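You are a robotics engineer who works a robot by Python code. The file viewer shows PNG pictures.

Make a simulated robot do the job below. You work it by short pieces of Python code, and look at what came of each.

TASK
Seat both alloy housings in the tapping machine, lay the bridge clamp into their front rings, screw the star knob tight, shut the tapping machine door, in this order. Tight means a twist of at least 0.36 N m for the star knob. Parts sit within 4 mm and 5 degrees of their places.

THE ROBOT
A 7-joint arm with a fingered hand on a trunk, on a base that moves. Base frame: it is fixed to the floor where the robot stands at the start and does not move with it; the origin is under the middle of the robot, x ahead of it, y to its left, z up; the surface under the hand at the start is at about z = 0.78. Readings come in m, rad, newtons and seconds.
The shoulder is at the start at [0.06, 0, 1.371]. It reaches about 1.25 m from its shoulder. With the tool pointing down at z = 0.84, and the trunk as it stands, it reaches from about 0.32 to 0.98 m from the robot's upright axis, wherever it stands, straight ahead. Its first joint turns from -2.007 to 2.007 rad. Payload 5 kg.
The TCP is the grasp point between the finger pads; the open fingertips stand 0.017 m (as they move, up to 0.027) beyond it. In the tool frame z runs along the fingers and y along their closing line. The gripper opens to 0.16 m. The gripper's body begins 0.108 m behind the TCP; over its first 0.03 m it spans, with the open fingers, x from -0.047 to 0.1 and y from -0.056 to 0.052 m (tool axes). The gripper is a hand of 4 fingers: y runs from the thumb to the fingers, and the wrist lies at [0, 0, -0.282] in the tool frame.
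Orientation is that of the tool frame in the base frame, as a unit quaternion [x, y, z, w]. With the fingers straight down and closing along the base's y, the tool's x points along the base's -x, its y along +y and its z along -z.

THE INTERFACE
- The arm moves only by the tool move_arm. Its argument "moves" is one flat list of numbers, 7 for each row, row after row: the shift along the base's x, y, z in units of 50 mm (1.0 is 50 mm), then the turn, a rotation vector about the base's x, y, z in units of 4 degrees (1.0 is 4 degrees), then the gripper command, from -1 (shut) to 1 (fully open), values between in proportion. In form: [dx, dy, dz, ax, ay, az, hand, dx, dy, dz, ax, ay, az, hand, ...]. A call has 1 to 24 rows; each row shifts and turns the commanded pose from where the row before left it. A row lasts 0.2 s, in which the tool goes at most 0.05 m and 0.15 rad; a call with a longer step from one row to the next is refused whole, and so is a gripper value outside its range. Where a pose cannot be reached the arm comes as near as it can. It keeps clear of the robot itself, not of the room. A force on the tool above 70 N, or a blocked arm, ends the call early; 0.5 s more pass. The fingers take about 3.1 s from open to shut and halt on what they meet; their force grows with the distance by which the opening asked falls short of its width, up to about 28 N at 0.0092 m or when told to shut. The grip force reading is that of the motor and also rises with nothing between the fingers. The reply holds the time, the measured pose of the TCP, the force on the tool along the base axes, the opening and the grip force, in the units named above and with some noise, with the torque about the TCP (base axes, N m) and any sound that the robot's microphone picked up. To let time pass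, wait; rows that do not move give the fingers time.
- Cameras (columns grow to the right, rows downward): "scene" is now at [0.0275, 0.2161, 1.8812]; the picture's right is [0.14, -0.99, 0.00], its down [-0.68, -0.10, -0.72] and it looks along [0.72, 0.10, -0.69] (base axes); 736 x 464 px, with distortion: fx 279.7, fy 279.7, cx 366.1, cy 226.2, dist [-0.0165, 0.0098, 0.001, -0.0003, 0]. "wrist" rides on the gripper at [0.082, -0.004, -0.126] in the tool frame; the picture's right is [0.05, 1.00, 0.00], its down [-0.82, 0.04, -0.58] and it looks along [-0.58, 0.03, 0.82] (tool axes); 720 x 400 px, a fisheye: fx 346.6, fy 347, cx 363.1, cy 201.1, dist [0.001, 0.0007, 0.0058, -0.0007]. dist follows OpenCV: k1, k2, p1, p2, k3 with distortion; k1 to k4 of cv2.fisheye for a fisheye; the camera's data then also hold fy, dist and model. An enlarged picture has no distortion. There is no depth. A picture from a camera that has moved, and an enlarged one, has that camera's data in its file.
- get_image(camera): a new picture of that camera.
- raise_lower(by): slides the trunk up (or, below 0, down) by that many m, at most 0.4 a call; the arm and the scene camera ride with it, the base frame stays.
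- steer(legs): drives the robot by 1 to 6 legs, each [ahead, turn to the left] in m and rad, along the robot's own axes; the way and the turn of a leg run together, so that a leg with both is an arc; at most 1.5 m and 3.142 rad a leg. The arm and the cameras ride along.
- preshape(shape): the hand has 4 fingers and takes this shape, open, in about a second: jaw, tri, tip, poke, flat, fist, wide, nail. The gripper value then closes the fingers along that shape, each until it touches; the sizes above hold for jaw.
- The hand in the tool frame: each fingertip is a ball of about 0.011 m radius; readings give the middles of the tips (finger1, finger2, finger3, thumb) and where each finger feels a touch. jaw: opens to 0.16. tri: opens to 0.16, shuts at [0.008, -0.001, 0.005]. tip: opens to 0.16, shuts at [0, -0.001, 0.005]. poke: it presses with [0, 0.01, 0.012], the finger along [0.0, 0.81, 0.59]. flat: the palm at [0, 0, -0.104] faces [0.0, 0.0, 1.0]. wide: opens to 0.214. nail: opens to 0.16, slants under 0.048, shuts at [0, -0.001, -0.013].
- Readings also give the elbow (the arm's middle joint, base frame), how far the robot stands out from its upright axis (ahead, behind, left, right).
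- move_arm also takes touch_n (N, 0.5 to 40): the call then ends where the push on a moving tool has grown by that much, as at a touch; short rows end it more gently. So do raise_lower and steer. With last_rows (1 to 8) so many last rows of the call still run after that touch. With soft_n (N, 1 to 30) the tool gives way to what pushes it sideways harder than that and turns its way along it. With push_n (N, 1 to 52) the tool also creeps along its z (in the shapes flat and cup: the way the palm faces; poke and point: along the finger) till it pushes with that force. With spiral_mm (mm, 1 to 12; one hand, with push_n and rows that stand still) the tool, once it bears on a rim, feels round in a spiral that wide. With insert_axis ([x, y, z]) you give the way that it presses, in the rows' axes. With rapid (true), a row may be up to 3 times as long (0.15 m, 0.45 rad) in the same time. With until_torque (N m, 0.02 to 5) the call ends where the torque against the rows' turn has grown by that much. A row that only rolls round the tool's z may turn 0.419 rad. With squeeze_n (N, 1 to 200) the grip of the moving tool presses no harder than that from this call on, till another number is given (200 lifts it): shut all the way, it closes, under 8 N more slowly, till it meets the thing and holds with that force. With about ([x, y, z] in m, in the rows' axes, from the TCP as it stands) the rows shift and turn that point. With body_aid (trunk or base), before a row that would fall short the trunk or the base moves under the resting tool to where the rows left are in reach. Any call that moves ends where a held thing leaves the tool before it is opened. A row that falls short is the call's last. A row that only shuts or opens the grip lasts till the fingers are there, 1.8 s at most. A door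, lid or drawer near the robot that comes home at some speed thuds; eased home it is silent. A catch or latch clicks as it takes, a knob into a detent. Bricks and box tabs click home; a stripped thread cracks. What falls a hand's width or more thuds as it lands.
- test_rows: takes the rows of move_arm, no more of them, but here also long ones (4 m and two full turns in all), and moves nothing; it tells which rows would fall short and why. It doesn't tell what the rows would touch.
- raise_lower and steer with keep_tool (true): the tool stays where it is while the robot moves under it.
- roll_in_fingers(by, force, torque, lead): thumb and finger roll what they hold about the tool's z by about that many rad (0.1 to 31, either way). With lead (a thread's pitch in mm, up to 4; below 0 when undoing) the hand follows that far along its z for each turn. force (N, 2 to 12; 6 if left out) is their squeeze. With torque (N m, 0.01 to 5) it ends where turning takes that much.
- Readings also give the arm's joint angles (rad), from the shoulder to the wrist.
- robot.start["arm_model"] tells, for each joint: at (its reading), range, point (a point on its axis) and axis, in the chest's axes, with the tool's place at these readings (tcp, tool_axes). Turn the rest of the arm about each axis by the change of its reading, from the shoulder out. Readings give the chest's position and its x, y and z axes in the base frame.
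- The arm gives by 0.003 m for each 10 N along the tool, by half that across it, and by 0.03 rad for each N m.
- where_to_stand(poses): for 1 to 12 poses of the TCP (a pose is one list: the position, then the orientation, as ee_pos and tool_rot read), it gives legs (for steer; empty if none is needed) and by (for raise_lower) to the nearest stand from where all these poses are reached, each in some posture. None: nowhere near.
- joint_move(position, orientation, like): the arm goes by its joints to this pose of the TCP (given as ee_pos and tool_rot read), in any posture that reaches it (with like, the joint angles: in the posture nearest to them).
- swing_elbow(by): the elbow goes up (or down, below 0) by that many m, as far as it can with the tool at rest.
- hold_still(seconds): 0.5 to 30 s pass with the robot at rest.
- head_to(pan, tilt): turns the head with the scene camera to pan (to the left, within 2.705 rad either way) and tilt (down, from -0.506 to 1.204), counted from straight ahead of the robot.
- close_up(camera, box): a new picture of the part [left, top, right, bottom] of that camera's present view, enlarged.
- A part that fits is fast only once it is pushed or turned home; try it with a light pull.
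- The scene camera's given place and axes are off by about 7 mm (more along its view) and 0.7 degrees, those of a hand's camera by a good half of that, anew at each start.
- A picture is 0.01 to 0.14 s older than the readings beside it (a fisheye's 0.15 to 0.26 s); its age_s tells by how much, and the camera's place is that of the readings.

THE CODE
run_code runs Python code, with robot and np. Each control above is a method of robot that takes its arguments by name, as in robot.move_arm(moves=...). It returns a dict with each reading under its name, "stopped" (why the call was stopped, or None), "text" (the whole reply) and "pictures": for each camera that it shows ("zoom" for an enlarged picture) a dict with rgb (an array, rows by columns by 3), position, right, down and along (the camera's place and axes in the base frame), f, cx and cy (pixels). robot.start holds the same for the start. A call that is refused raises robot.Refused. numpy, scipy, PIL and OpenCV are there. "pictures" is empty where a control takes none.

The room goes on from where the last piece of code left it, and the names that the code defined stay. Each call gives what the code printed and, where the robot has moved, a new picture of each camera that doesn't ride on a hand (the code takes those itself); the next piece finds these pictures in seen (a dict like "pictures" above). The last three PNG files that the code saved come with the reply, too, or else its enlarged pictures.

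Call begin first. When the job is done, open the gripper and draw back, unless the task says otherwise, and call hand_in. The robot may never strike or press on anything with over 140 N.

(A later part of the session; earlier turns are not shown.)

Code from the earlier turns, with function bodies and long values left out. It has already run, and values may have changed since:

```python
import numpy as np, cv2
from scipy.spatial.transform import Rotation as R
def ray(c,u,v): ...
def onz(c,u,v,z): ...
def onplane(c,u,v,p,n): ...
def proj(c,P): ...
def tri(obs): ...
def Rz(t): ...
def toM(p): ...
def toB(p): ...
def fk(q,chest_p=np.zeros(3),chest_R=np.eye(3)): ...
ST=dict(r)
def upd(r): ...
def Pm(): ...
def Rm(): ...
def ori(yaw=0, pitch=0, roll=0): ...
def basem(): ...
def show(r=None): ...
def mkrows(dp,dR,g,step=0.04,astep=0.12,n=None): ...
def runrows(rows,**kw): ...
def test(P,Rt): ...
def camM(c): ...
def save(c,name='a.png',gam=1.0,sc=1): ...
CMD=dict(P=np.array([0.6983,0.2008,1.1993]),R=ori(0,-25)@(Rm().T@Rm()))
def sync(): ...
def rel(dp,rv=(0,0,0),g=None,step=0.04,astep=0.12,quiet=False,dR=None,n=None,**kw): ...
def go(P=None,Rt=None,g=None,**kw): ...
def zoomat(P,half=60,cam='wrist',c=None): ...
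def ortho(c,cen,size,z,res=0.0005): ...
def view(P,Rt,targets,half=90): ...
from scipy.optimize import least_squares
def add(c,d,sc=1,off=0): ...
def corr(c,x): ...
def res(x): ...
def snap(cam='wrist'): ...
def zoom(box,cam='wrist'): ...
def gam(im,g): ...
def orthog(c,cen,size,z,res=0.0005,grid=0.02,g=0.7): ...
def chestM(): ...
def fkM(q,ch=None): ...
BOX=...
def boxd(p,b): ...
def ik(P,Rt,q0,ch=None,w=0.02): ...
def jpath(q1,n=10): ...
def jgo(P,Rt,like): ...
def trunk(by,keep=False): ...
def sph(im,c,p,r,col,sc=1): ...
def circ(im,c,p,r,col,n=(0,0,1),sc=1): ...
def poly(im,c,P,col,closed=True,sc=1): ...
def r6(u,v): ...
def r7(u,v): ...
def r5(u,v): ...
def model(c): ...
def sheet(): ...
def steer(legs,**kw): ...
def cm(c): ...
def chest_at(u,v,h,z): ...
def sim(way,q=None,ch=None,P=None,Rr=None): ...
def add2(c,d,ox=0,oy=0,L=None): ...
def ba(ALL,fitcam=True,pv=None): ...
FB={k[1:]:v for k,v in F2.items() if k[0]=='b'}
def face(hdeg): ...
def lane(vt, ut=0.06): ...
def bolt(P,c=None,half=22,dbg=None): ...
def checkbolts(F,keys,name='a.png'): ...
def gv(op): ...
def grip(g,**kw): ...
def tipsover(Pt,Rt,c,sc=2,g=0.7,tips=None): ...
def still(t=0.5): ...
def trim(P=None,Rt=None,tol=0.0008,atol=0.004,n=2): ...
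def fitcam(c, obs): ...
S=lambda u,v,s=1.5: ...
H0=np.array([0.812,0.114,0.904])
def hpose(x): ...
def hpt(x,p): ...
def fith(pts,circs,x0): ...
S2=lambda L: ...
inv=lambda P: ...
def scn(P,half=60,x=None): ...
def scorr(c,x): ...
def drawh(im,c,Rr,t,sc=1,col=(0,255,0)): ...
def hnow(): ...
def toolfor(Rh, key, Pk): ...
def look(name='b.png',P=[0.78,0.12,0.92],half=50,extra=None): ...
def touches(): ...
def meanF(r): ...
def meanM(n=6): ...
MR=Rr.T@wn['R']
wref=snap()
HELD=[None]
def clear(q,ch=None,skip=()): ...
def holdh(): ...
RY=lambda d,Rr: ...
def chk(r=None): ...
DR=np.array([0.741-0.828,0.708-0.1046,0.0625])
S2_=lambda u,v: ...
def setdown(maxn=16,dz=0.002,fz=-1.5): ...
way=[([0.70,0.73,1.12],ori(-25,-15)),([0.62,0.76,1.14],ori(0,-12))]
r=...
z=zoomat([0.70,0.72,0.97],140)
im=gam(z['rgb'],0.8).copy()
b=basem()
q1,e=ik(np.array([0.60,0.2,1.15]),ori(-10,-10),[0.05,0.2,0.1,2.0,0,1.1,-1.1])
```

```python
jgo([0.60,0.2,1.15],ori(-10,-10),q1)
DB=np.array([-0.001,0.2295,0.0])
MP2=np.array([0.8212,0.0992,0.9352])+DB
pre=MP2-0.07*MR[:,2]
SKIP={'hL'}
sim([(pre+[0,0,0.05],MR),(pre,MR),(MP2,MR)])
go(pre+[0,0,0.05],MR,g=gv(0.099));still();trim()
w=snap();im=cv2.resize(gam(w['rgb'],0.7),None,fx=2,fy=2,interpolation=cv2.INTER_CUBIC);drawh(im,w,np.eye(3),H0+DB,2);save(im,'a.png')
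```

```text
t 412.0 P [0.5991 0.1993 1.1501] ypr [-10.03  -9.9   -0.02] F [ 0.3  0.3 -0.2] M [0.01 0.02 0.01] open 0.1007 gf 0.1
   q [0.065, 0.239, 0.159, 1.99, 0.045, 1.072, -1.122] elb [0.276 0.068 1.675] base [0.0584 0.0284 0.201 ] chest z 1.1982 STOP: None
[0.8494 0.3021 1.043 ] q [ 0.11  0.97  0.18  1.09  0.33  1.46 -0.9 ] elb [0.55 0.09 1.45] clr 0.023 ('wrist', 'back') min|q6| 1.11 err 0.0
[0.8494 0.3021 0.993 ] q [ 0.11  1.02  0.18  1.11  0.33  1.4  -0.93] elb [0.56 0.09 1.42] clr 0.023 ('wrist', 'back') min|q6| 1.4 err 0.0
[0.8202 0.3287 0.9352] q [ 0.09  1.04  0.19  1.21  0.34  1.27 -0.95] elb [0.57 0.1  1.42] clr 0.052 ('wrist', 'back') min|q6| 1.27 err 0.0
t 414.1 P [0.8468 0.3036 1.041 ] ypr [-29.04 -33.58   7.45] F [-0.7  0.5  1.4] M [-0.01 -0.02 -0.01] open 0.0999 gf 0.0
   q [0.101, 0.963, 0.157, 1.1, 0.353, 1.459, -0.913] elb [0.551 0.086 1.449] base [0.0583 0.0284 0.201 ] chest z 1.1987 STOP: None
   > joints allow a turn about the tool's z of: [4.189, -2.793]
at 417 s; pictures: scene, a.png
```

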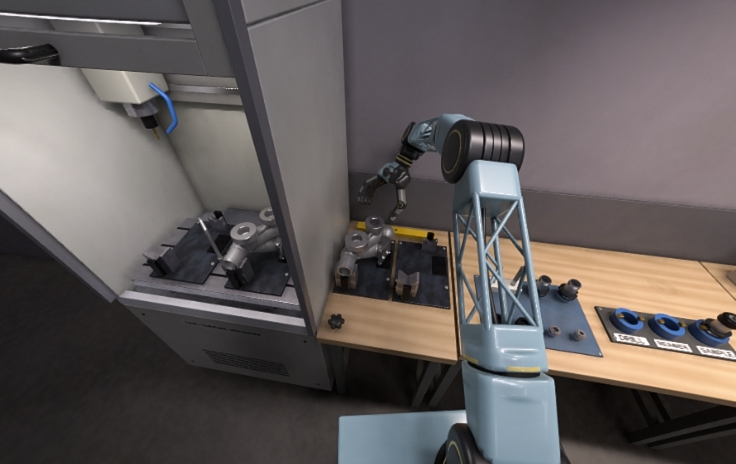

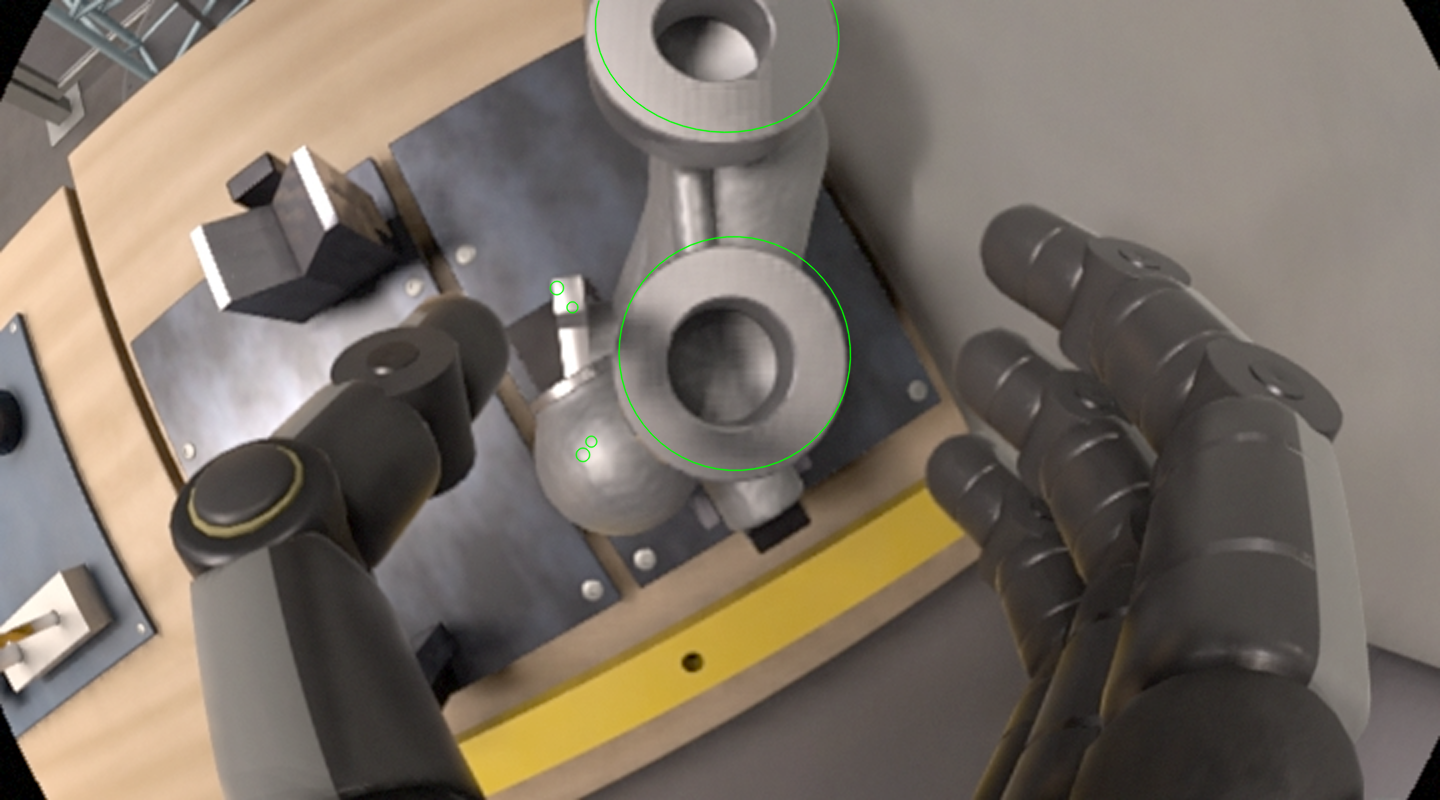

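```python
show()
checkbolts(FB,['Lfr','Lbr','Lbl','Rbl','Rfl'],'b.png')
def ringfit(c,C,rad,dbg=None,band=0.005,ang=None):
    # edge fit of a horizontal circle near C; returns offset
    res=0.0002;sz=2*(rad+0.012);im=ortho(c,C[:2],(sz,sz),C[2],res);g=cv2.GaussianBlur(im.astype(np.float32),(0,0),1.5)
    gx=cv2.Sobel(g,cv2.CV_32F,1,0);gy=cv2.Sobel(g,cv2.CV_32F,0,1);n=im.shape[0];c0=n/2-0.5
    t=np.linspace(0,2*np.pi,180,endpoint=False);best=(-1,0,0)
    for dx in np.arange(-25,26,1.):
        for dy in np.arange(-25,26,1.):
            x=np.round(c0+dx+rad/res*np.cos(t)).astype(int);y=np.round(c0+dy+rad/res*np.sin(t)).astype(int)
            s=np.sqrt(np.abs(gx[y,x]*np.cos(t)[:,None]+gy[y,x]*np.sin(t)[:,None]).mean(1)).mean()
            if s>best[0]: best=(s,dx,dy)
    if dbg is not None:
        im=gam(im,0.8).copy();cv2.circle(im,(int(c0+best[1]),int(c0+best[2])),int(rad/res),(255,0,0),1);dbg.append(cv2.resize(im,(480,480)))
    return np.array([-best[2]*res,-best[1]*res])
dbg=[]
z=zoomat(FB['rRb']+DB,80);print(ringfit(z,FB['rRb']+DB,0.0365,dbg))
z=zoomat(FB['rRf']+DB,80);print(ringfit(z,FB['rRf']+DB,0.0415,dbg))
save(np.hstack(dbg),'a.png')
```

```text
t 416.7 P [0.8494 0.3026 1.0429] ypr [-29.21 -33.61   7.4 ] F [ 0.2 -0.3  0.2] M [ 0.03 -0.02  0.  ] open 0.0999 gf 0.0
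   q [0.101, 0.965, 0.159, 1.091, 0.351, 1.463, -0.911] elb [0.551 0.091 1.447] base [0.0584 0.0284 0.201 ] chest z 1.1996 STOP: None
Lfr [ 2.5 -2.9] 0.76
Lbr [ 2.7 -2.7] 0.85
Lbl [ 2.5 -2.1] 0.88
Rbl [ 2.9 -2.3] 0.83
Rfl [ 1.3 -4.3] 0.45
[ 0.0028 -0.0028]
[ 0.0026 -0.004 ]
at 417 s; pictures: b.png, a.png
```

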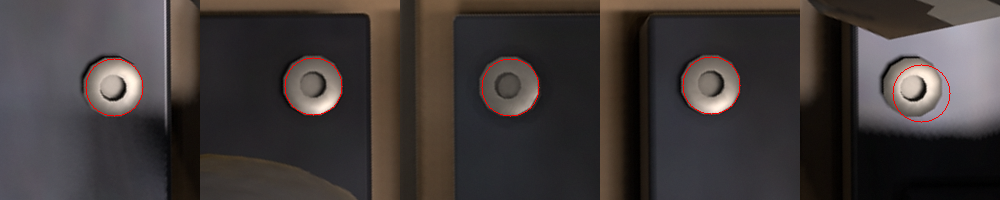

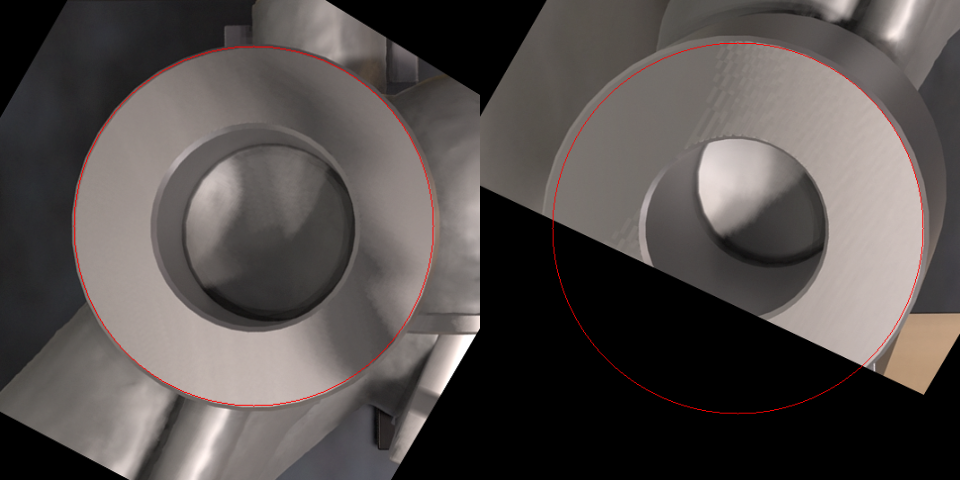

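```python
OFF=np.array([0.002,-0.002,0])
MP2=MP2+OFF;pre=MP2-0.06*MR[:,2]
r=go(pre,MR,step=0.02,touch_n=4,quiet=True)
if not r.get('stopped'): r=go(MP2,MR,step=0.01,touch_n=3,quiet=True)
still();trim();show();print(touches())
w=snap();im=gam(w['rgb'],0.7).copy();cv2.rectangle(im,(277,171),(494,388),(0,255,0),1);cv2.line(im,(300,88),(450,88),(0,255,0),1);save(im,'a.png',sc=2)
```

```text
t 425.1 P [0.8223 0.3267 0.936 ] ypr [-28.67 -33.63   7.4 ] F [ 0.1 -0.1  0.9] M [-0.   -0.03  0.01] open 0.0999 gf 0.1
   q [0.075, 1.04, 0.157, 1.197, 0.361, 1.288, -0.965] elb [0.567 0.106 1.416] base [0.0584 0.0284 0.201 ] chest z 1.1991 STOP: None
None
at 425 s; pictures: scene, a.png
```

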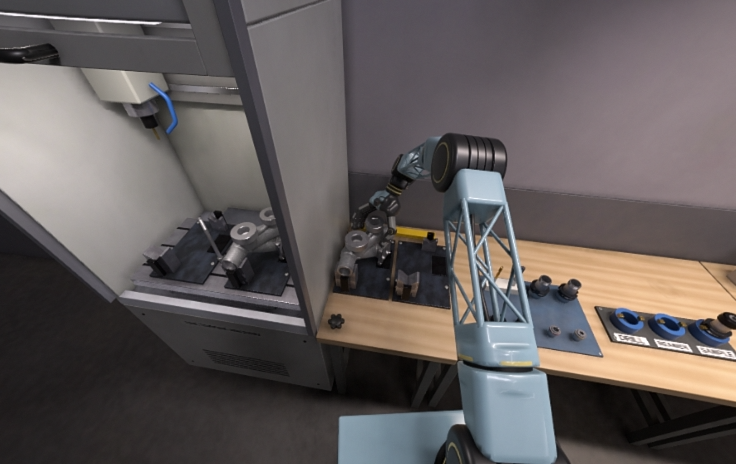

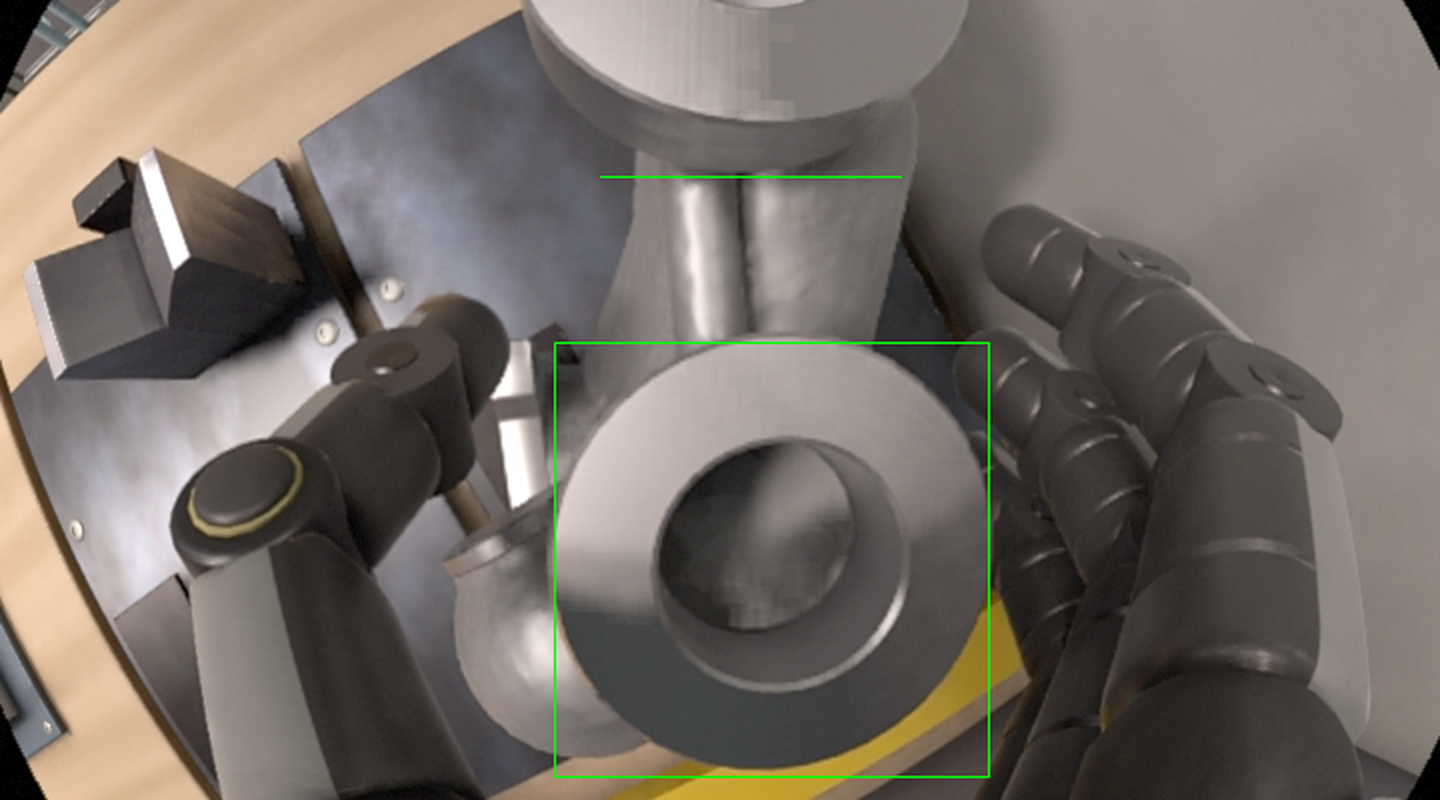

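```python
rel([-0.001,0.0006,0],quiet=True);still()
Popen,Ropen=Pm(),Rm()
r=grip(-1,squeeze_n=10);r=still(1.0);r=still(1.0);show(r);print(ST['fingertips'])
for i in range(8):
    rel([0,0,0.0015],quiet=True);r=still(0.6)
    print(Pm(),meanF(r).round(1),toM(ST['moment']).round(2),ST['opening'],ST['gripper_force'],touches())
r=grip(-1,squeeze_n=200);r=still(1.0);show(r);print(ST['fingertips'])
save(np.vstack([gam(wref['rgb'],0.7),gam(snap()['rgb'],0.7)]),'a.png')
```

```text
t 431.5 P [0.821  0.3277 0.936 ] ypr [-28.67 -33.71   7.89] F [-2.5 -0.   0.2] M [ 0.24 -0.1  -0.17] open 0.0304 gf 10.2
   q [0.079, 1.037, 0.162, 1.208, 0.368, 1.278, -0.97] elb [0.564 0.103 1.417] base [0.0584 0.0284 0.201 ] chest z 1.1991 STOP: None
   > mean force: [-2.11, 0.6, -0.27]
   > touch: [-, [-0.0063, 0.0285, 0.0187], [-0.0286, 0.0279, 0.0017], [-0.0037, -0.0282, -0.024]]
[[0.0297, 0.0075, 0.0046], [-0.0005, 0.0296, 0.0056], [-0.0296, 0.035, 0.0064], [0.0, -0.0275, 0.0031]]
[0.8205 0.3273 0.9341] [-1.1 -0.5 -3.6] [ 0.22 -0.03 -0.09] 0.0304 10.1 touch: [[0.0393, 0.0045, 0.0098], [-0.0055, 0.0284, 0.0148], [-0.0291, 0.0282, 0.0023], [-0.0038, -0.0287, -0.0225]]
[0.8198 0.3276 0.9361] [-1.5  0.8 -6.4] [ 0.17 -0.03 -0.1 ] 0.0304 10.0 touch: [[0.0392, 0.0042, 0.0104], [-0.0049, 0.0277, 0.0098], [-0.0288, 0.0281, 0.0024], [-0.0044, -0.0276, -0.0233]]
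[0.8207 0.3274 0.9377] [-1.9  1.4 -6.7] [ 0.14  0.03 -0.08] 0.0295 9.9 touch: [[0.0394, 0.0039, 0.009], [-0.003, 0.0294, 0.0032], [-0.0297, 0.0283, 0.0017], [-0.0052, -0.0283, -0.0226]]
[0.8206 0.3282 0.9376] [-1.7  2.  -8.5] [ 0.08  0.1  -0.09] 0.0294 10.1 touch: [[0.038, 0.004, 0.0088], [-0.0027, 0.0314, -0.0109], [-0.0297, 0.0279, 0.0028], [-0.0064, -0.0288, -0.0212]]
[0.8211 0.3283 0.9386] [ -0.7   1.  -12.9] [-0.01 -0.01 -0.06] 0.0293 9.9 touch: [[0.0365, 0.0082, 0.0103], [-0.0015, 0.031, -0.0096], [-0.031, 0.0285, 0.0032], [-0.0054, -0.0285, -0.0198]]
[0.8214 0.3291 0.9384] [  0.5  -0.2 -13. ] [-0.07 -0.07 -0.05] 0.029 10.0 touch: [[0.0369, 0.0071, 0.0112], [-0.0032, 0.041, -0.0315], [-0.0302, 0.0279, 0.003], [-0.0053, -0.028, -0.0211]]
[0.8199 0.3272 0.9402] [ -0.    0.7 -14.2] [-0.08 -0.14 -0.08] 0.0289 10.1 touch: [[0.0364, 0.0073, 0.0111], [-0.0031, 0.0404, -0.0315], [-0.0313, 0.0272, 0.0028], [-0.0063, -0.0278, -0.0194]]
[0.821  0.327  0.9419] [ -0.9   0.5 -14.8] [-0.13 -0.18 -0.06] 0.0289 9.8 touch: [[0.0376, 0.0066, 0.0137], [-0.0022, 0.0414, -0.0315], [-0.031, 0.0273, 0.002], [-0.0057, -0.0285, -0.0195]]
t 442.0 P [0.8201 0.3289 0.9438] ypr [-29.   -33.62   7.57] F [ -0.6   1.4 -13.1] M [-0.03 -0.15 -0.23] open 0.0284 gf 28.1
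   q [0.075, 1.023, 0.161, 1.213, 0.367, 1.283, -0.958] elb [0.561 0.103 1.42 ] base [0.0584 0.0284 0.201 ] chest z 1.199 STOP: None
   > mean force: [-0.43, 1.73, -13.69]
   > touch: [[0.0367, 0.0064, 0.012], [-0.0017, 0.0429, -0.0314], [-0.0311, 0.0284, 0.0029], [-0.005, -0.0266, -0.021]]
[[0.0298, 0.0051, 0.0032], [-0.0004, 0.0255, 0.0055], [-0.0303, 0.0359, 0.0062], [-0.0001, -0.0243, 0.0011]]
at 442 s; pictures: scene, a.png
```

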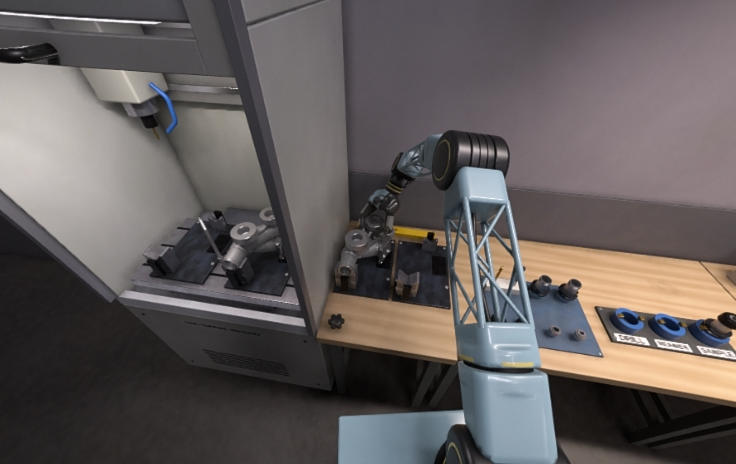

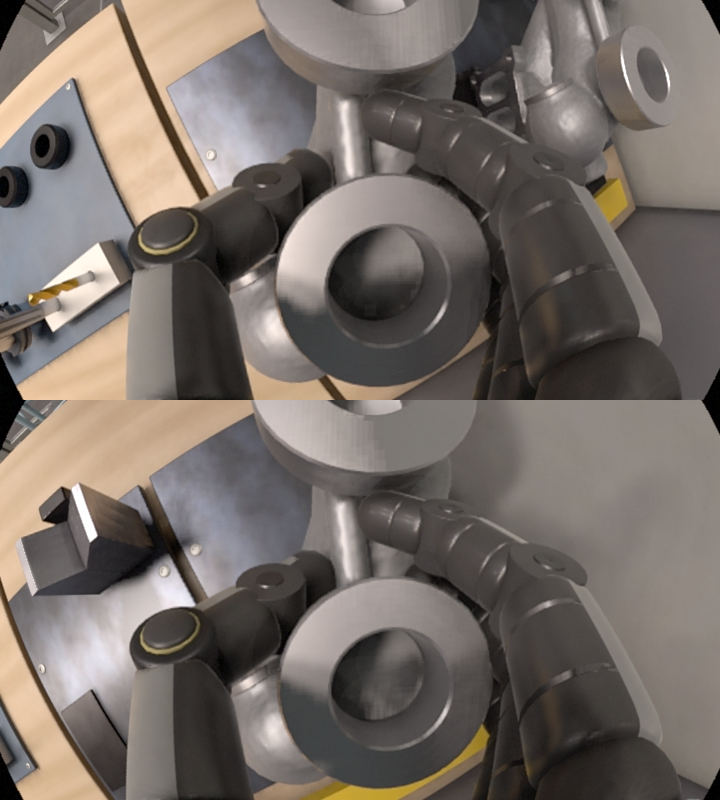

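```python
for d in ([0,0,0.003],[-0.0005,0,0.004],[-0.001,0,0.004],[-0.001,0,0.004],[-0.001,0,0.005],[0,0,0.006],[0,0,0.008]):
    rel(d,quiet=True,step=0.003);r=still(0.8)
    print(Pm(),meanF(r).round(1),toM(ST['moment']).round(2),ST['opening'],touches())
wref2=snap()
save(np.vstack([gam(wref['rgb'],0.7),gam(wref2['rgb'],0.7)]),'a.png')
zz=scn([0.78,0.27,0.92],50);save(zz,'b.png',0.7,2)
```

```text
[0.82   0.3284 0.9449] [ -1.2   0.3 -14.1] [-0.07 -0.11 -0.17] 0.028 touch: [[0.0362, 0.0053, 0.0112], [-0.0019, 0.0419, -0.0311], [-0.0306, 0.0279, 0.0033], [-0.0052, -0.0275, -0.0214]]
[0.8224 0.3259 0.9537] [ -2.6  -0.1 -14.8] [-0.07 -0.14 -0.11] 0.0277 touch: [[0.0361, 0.0042, 0.0114], [-0.0024, 0.041, -0.0295], [-0.0304, 0.0273, 0.003], [-0.0046, -0.0272, -0.021]]
[0.8201 0.3276 0.9571] [  0.3   0.  -14.8] [-0.08 -0.29  0.  ] 0.0274 touch: [[0.0363, 0.0039, 0.011], [-0.0019, 0.0414, -0.0298], [-0.0318, 0.0264, 0.0033], [-0.0047, -0.0267, -0.0209]]
[0.8203 0.3264 0.9625] [  0.   -0.1 -14.7] [-0.1  -0.29 -0.01] 0.0266 touch: [[0.0367, 0.0039, 0.0114], [-0.0027, 0.0411, -0.0302], [-0.0312, 0.0268, 0.003], [-0.0053, -0.0273, -0.0208]]
[0.8165 0.3262 0.9671] [ -0.   -0.  -14.6] [-0.12 -0.31  0.01] 0.0265 touch: [[0.0366, 0.0034, 0.011], [-0.0029, 0.0411, -0.0298], [-0.0313, 0.0266, 0.0033], [-0.0049, -0.0273, -0.0212]]
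[0.8171 0.3268 0.9732] [  0.    0.2 -14.6] [-0.11 -0.36  0.02] 0.0266 touch: [[0.0371, 0.0037, 0.0106], [-0.002, 0.0412, -0.029], [-0.0312, 0.0269, 0.0025], [-0.0051, -0.0271, -0.0212]]
[0.8183 0.3263 0.9819] [  0.3  -0.2 -14.4] [-0.11 -0.3   0.02] 0.0266 touch: [[0.0364, 0.0041, 0.0108], [-0.0014, 0.0409, -0.0299], [-0.0318, 0.027, 0.0026], [-0.005, -0.0266, -0.0209]]
at 454 s; pictures: scene, a.png, b.png
```

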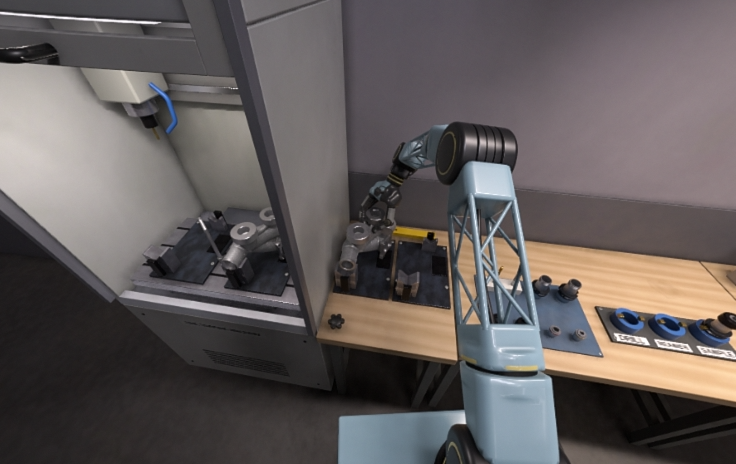

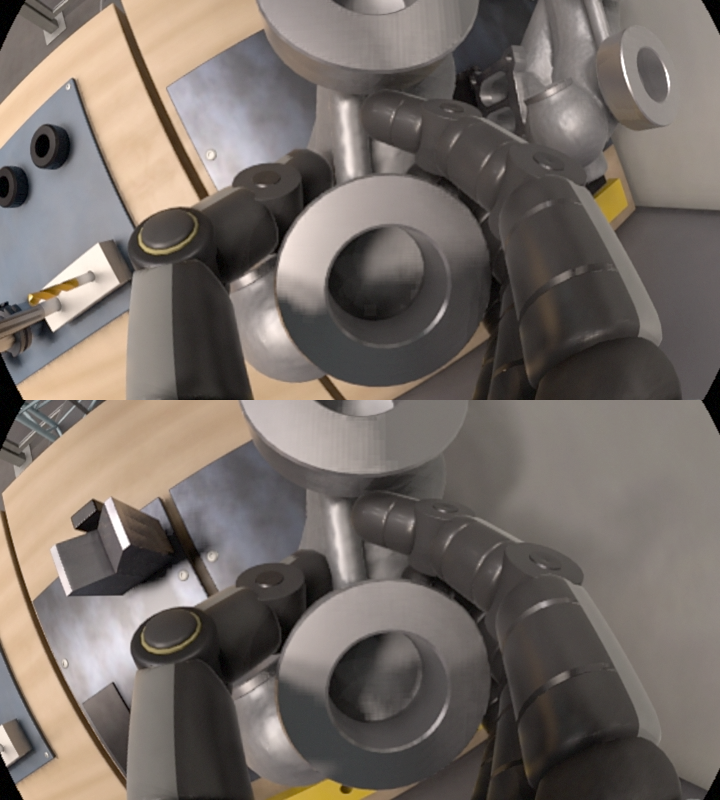

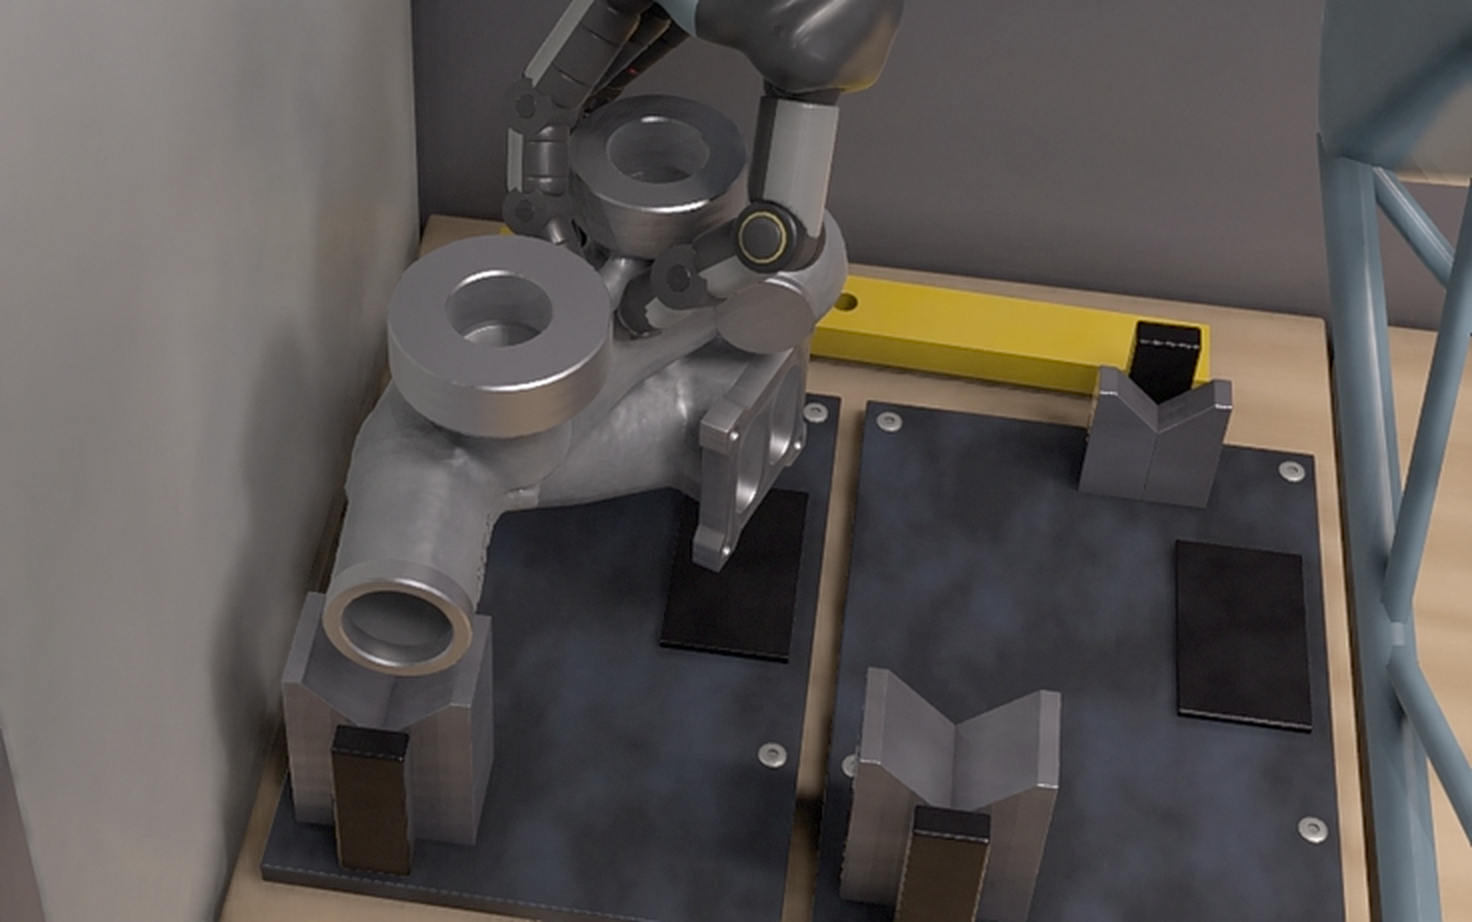

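```python
r=still(4.0);print(ST['opening'],touches())
def edgefit(cams,Rr,t,curves,iters=(8,5,3,2),dbg=None):
    # curves: list of (cam index, centre key/point, radius, axis idx, dz, angle range)
    x=np.zeros(6)
    def pts(x,cv):
        ci,C,rad,axn,rng=cv;Rx=R.from_rotvec(x[3:]).as_matrix()@Rr
        a=np.radians(np.linspace(rng[0],rng[1],max(12,int((rng[1]-rng[0])/5))))
        e1,e2=([1,0,0],[0,1,0]) if axn==2 else ([0,1,0],[0,0,1])
        P=np.array(C)+rad*(np.outer(np.cos(a),e1)+np.outer(np.sin(a),e2))
        return proj(cams[ci],(P-H0)@Rx.T+t+x[:3])
    from scipy.ndimage import map_coordinates
    G_=[cv2.GaussianBlur(c['rgb'].astype(np.float32),(0,0),1.0) for c in cams]
    for w in iters:
        T=[]
        for cv in curves:
            p=pts(x,cv);tg=np.gradient(p,axis=0);nn=np.stack([-tg[:,1],tg[:,0]],1);nn/=np.linalg.norm(nn,axis=1)[:,None]
            s=np.arange(-w,w+0.01,0.25);g=G_[cv[0]];H,W=g.shape[:2]
            X=p[:,None,:]+s[None,:,None]*nn[:,None,:]
            prof=np.stack([map_coordinates(g[...,k],[X[...,1],X[...,0]],order=1) for k in range(3)],-1)
            gr=np.abs(np.gradient(prof,axis=1)).mean(-1);j=gr.argmax(1)
            ok=(p[:,0]>w+2)&(p[:,0]<W-w-2)&(p[:,1]>w+2)&(p[:,1]<H-w-2)&(gr.max(1)>0.35)
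            T.append((p+s[j][:,None]*nn,nn,ok))
        def f(x): return np.concatenate([(((pts(x,cv)-q)*nn).sum(1))[ok] for cv,(q,nn,ok) in zip(curves,T)]+[x[3:]/0.05])
        s_=least_squares(f,x,x_scale=0.001,loss='cauchy',f_scale=0.8);x=s_.x
    if dbg is not None:
        for i,c in enumerate(cams):
            im=gam(c['rgb'],0.7).copy()
            for cv in curves:
                if cv[0]==i: cv2.polylines(im,[(pts(x,cv)*16).astype(np.int32)],False,(0,255,0),1,cv2.LINE_AA,4)
            dbg.append(im)
    print('edge med',np.median(np.abs(s_.fun)).round(2),x)
    return R.from_rotvec(x[3:]).as_matrix()@Rr,t+x[:3]
wn2=snap()
zc,xs=fitcam(zz,[(FB[k]+OFF,S2_(*p)) for k,p in dict(Lbr=(816,411),Rbl=(888,421),Rbr=(1291,470),Lfr=(772,754),Rfr=(1313,828),hole=(845,301)).items()])
pts_=[(zc,'rf',S2_(499,310)),(zc,'rb',S2_(658,150)),(zc,'pe',S2_(398,620)),(zc,'h_tf',S2_(734,436)),(zc,'h_bf',S2_(727,552)),(zc,'h_br',S2_(797,445))]
S1=lambda L:[np.array(p,float) for p in L]
circs=[(wn2,'rb',0.0365,S1([(385,179),(489,285),(380,388),(278,290)])),(wn2,'rf',0.0415,S1([(360,73),(300,55),(420,60)]))]
xh2=fith(pts_,circs,np.concatenate([H0+DB+[0,0,0.045],np.zeros(3)]));print(xh2[:3]-(H0+DB+OFF),np.degrees(xh2[3:]))
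Rr,t=hpose(xh2);HT=(Rm().T@Rr,Rm().T@(t-Pm()))
im=cv2.resize(gam(wn2['rgb'],0.7),None,fx=2,fy=2,interpolation=cv2.INTER_CUBIC);drawh(im,wn2,Rr,t,2);save(im,'a.png')
look(P=[0.78,0.3,0.94],half=40)
```

```text
0.027 touch: [[0.037, 0.004, 0.0116], [-0.0031, 0.041, -0.031], [-0.0311, 0.0258, 0.002], [-0.0043, -0.0272, -0.0207]]
camfit [ 0.0074 -0.0031  0.0036 -0.0135  0.0077  0.0077] [-0.9  0.5  0.4 -0.5  0.9  0.7  0.5 -0.4 -0.2 -0.5 -0.6  0.2]
res [ 1.2 -1.3  1.   0.3 -0.5  1.4  0.8  0.5 -0.7  0.3  0.5 -0.5  0.1 -1.2  0.4  0.6  0.7 -0.  -0.4]
[-0.0034 -0.0047  0.0445] [-0.0883  1.0138  2.6491]
at 458 s; pictures: scene, a.png, b.png
```

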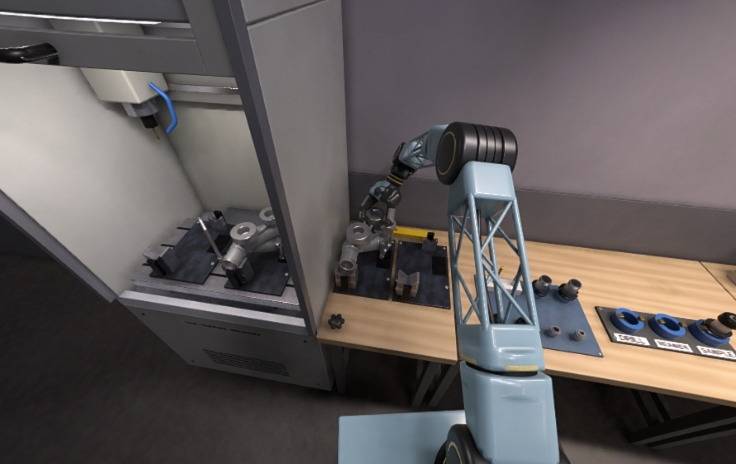

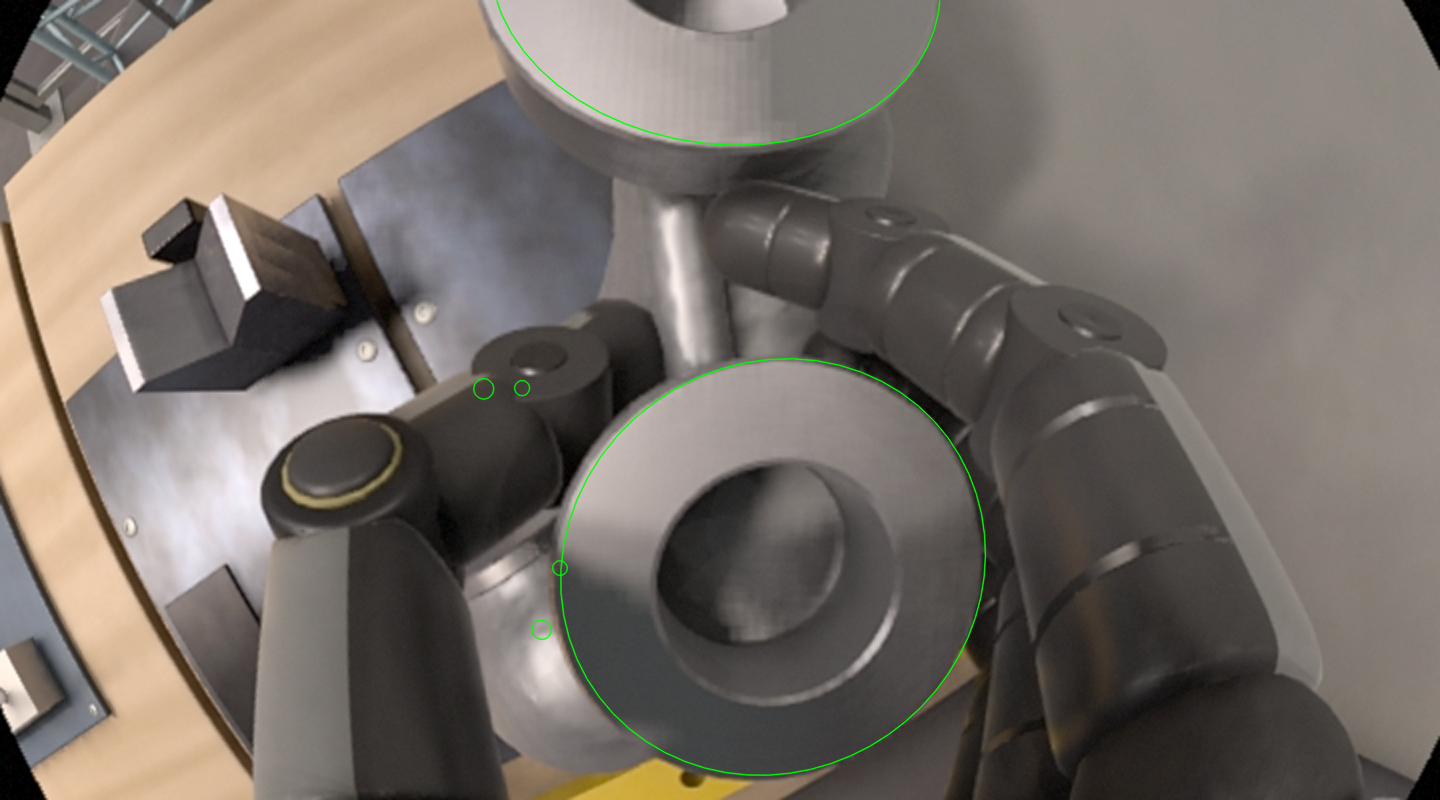

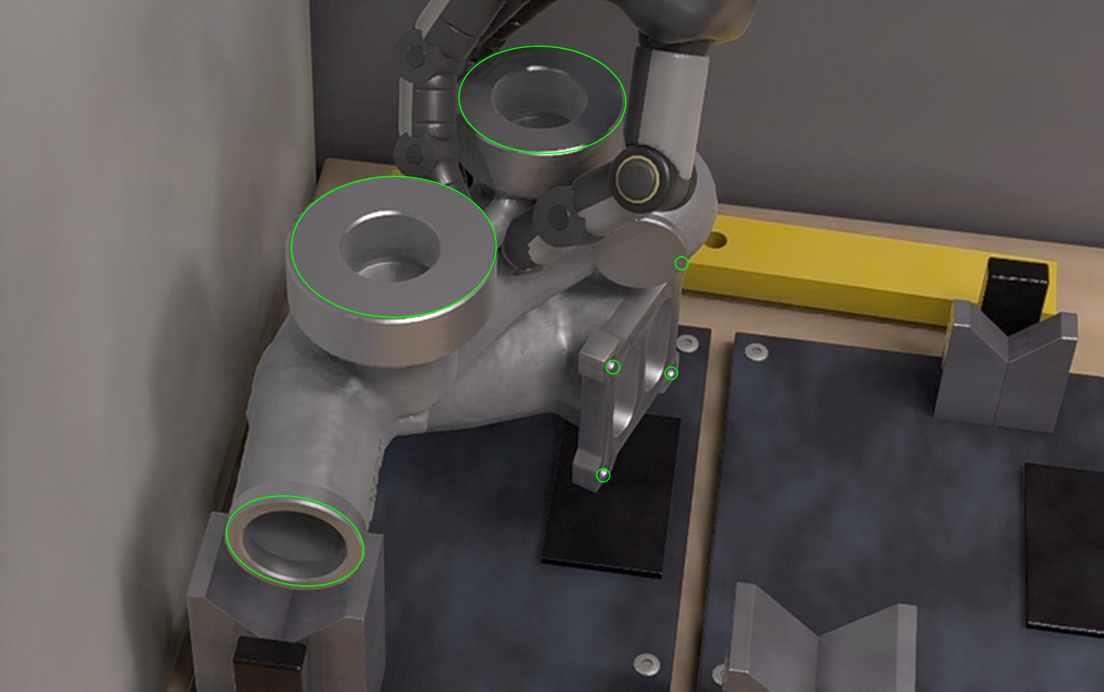

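```python
del BOX['hL'];SKIP=set();holdh()
RL2=CMD['R'].copy()
way=[([0.81,0.32,1.12],RL2),([0.68,0.2,1.13],RY(-10,RL2)),([0.475,0.115,1.13],RY(-35,RL2))]
sim(way)
for P,Rt in way:
    r=go(P,Rt,step=0.012,astep=0.03,quiet=True);chk()
    if r.get('stopped') or abs(ST['opening']-0.0268)>0.003: break
save(np.vstack([gam(wref2['rgb'],0.7),gam(snap()['rgb'],0.7)]),'a.png');show()
```

```text
[0.81 0.32 1.12] q [ 0.09  0.82  0.17  1.2   0.37  1.48 -0.87] elb [0.51 0.09 1.51] clr 0.046 ('held', 'wallR') min|q6| 1.37 err 0.0
[0.68 0.2  1.13] q [ 0.25  0.49  0.13  1.76  0.45  1.27 -0.99] elb [0.39 0.03 1.62] clr 0.076 ('held', 'wallR') min|q6| 1.27 err 0.0
[0.475 0.115 1.13 ] q [ 0.42  0.07  0.01  2.4   0.63  1.05 -1.04] elb [0.19 0.02 1.69] clr 0.146 ('held', 'taps') min|q6| 1.05 err 0.0
[0.8104 0.3184 1.121 ] [  0.    0.2 -14.6] [-0.1  -0.31  0.01] 0.027 touch: [[0.0365, 0.0042, 0.0104], [-0.0026, 0.0409, -0.0303], [-0.0314, 0.0265, 0.0019], [-0.0053, -0.0274, -0.0205]] elb [0.51 0.1  1.51] (0.053, 'held', 'wallR')
[0.6811 0.1998 1.1318] [ -0.   -0.6 -14.7] [-0.16 -0.29  0.02] 0.027 touch: [[0.0372, 0.0036, 0.0112], [-0.0021, 0.0423, -0.0292], [-0.0312, 0.0277, 0.004], [-0.0048, -0.0262, -0.021]] elb [0.39 0.03 1.62] (0.148, 'held', 'wallR')
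[0.4746 0.1154 1.1316] [  0.1  -0.1 -14.4] [-0.24 -0.19 -0.01] 0.0269 touch: [[0.0368, 0.0031, 0.0108], [-0.0023, 0.0415, -0.0294], [-0.0308, 0.0281, 0.0019], [-0.0053, -0.0253, -0.0211]] elb [0.19 0.02 1.7 ] (0.193, 'held', 'wallR')
t 470.2 P [0.4746 0.1154 1.1316] ypr [-63.74 -33.88   7.49] F [  0.5  -0.6 -13.5] M [-0.24 -0.19 -0.01] open 0.0269 gf 27.7
   q [0.433, 0.068, 0.028, 2.395, 0.632, 1.052, -1.044] elb [0.194 0.023 1.699] base [0.0584 0.0284 0.201 ] chest z 1.2005 STOP: None
at 470 s; pictures: scene, a.png
```

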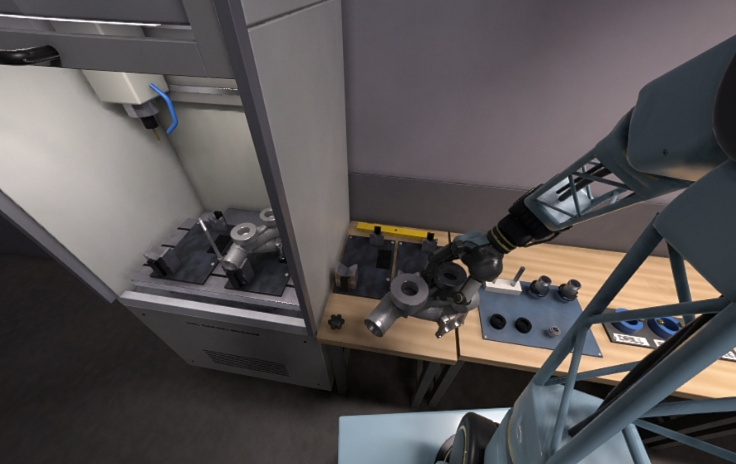

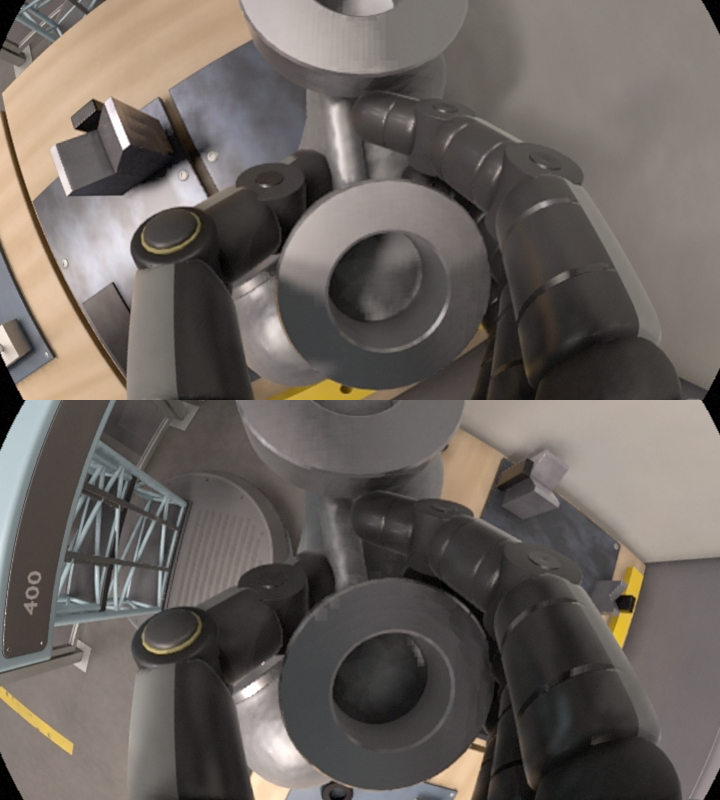

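```python
wref3=snap()
trunk(-0.13,keep=True);chk()
b=basem()
cl=[clear(ST['joint angles'],chest_at(b[0],b[1],h,ST['chest position'][2])) for h in np.radians([25,40,55,63,70,78,90])];print(cl)
if min(c[0] for c in cl)>0.05:
    face(50);face(90);chk()
    lane(0.785);chk()
save(np.vstack([gam(wref3['rgb'],0.7),gam(snap()['rgb'],0.7)]),'a.png')
b=basem()
cl=[clear(ST['joint angles'],chest_at(b[0],b[1],h,ST['chest position'][2])) for h in np.radians([15,20,25,40,55,63,70,90])];print(cl)
```

```text
t 472.8 P [0.4757 0.1148 1.133 ] ypr [-63.85 -33.71   7.44] F [  0.3   0.2 -14.3] M [-0.29 -0.19 -0.02] open 0.0263 gf 28.2
   q [0.424, -0.115, 0.016, 2.241, 0.559, 1.335, -0.845] elb [0.107 0.043 1.573] base [0.0584 0.0284 0.201 ] chest z 1.0706 STOP: None
   > touch: [[0.0371, 0.003, 0.0103], [-0.002, 0.0407, -0.0289], [-0.0313, 0.0276, 0.0027], [-0.0053, -0.0262, -0.0211]]
[0.4757 0.1148 1.1328] [  0.2  -0.1 -14.6] [-0.23 -0.17 -0.01] 0.0263 touch: [[0.037, 0.0034, 0.011], [-0.0025, 0.0414, -0.029], [-0.0304, 0.0287, 0.0021], [-0.0048, -0.0264, -0.0207]] elb [0.11 0.04 1.57] (0.192, 'held', 'wallR')
[(0.152, 'held', 'wallR'), (0.13, 'held', 'wallR'), (0.086, 'held', 'wallR'), (0.07, 'wrist', 'wallR'), (0.066, 'wrist', 'wallR'), (0.094, 'wrist', 'wallR'), (0.173, 'wrist', 'wallR')]
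t 475.7 P [0.3348 0.3518 1.1326] ypr [-25.77 -33.67   7.55] F [  0.3   0.8 -14.7] M [-0.09 -0.33 -0.01] open 0.0262 gf 28.4
   q [0.422, -0.113, 0.014, 2.241, 0.559, 1.333, -0.846] elb [0.083 0.068 1.571] base [0.0583 0.0271 0.867 ] chest z 1.0705 STOP: None
   > touch: [[0.037, 0.0032, 0.0096], [-0.0023, 0.0413, -0.0287], [-0.0307, 0.0281, 0.0018], [-0.0049, -0.0265, -0.0203]]
t 478.4 P [0.0563 0.4523 1.1321] ypr [ 14.82 -33.82   7.37] F [  0.1  -0.2 -15. ] M [ 0.15 -0.29  0.05] open 0.0267 gf 27.8
   q [0.422, -0.113, 0.014, 2.241, 0.559, 1.333, -0.846] elb [0.056 0.073 1.571] base [0.0635 0.0266 1.568 ] chest z 1.0705 STOP: None
   > touch: [[0.0366, 0.003, 0.0107], [-0.0005, 0.0288, -0.0088], [-0.0314, 0.0287, 0.0013], [-0.0051, -0.0258, -0.0202]]
[0.0566 0.4524 1.1321] [  0.4   0.3 -14.4] [ 0.14 -0.28 -0.02] 0.0267 touch: [[0.0369, 0.0033, 0.0111], [-0.0005, 0.029, -0.0082], [-0.0309, 0.0272, 0.0019], [-0.0055, -0.0257, -0.021]] elb [0.06 0.07 1.57] (0.172, 'wrist', 'wallR')
t 482.0 P [0.0597 0.909  1.1313] ypr [ 14.45 -33.73   7.38] F [ -0.1  -0.1 -15.2] M [ 0.13 -0.28  0.01] open 0.026 gf 28.1
   q [0.422, -0.113, 0.014, 2.241, 0.559, 1.333, -0.846] elb [0.051 0.535 1.568] base [0.0577 0.4832 1.571 ] chest z 1.0698 STOP: None
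   > touch: [[0.0367, 0.0027, 0.011], [-0.0021, 0.0407, -0.0291], [-0.0315, 0.0289, 0.002], [-0.0053, -0.0256, -0.0206]]
t 484.1 P [0.0597 1.2134 1.1323] ypr [ 14.37 -33.85   7.47] F [ -0.4  -1.3 -14.4] M [ 0.15 -0.27 -0.02] open 0.0264 gf 28.1
   q [0.422, -0.113, 0.014, 2.241, 0.559, 1.335, -0.846] elb [0.053 0.837 1.573] base [0.0624 0.7877 1.565 ] chest z 1.0719 STOP: None
   > touch: [[0.0369, 0.0027, 0.0095], [-0.0016, 0.0409, -0.0289], [-0.0311, 0.0273, 0.0019], [-0.0044, -0.0259, -0.0208]]
[0.0596 1.2137 1.1321] [  0.2   0.1 -15.2] [ 0.12 -0.28  0.03] 0.0264 touch: [[0.038, 0.0027, 0.0097], [-0.0019, 0.0409, -0.0293], [-0.0311, 0.0275, 0.0017], [-0.0041, -0.0265, -0.0212]] elb [0.05 0.84 1.57] (0.17, 'wrist', 'wallL')
[(0.021, 'held', 'mhR'), (0.052, 'held', 'mhR'), (0.078, 'fore', 'handle'), (0.087, 'fore', 'handle'), (0.092, 'held', 'wallL'), (0.075, 'wrist', 'wallL'), (0.068, 'wrist', 'wallL'), (0.169, 'wrist', 'wallL')]
at 485 s; pictures: scene, a.png
```

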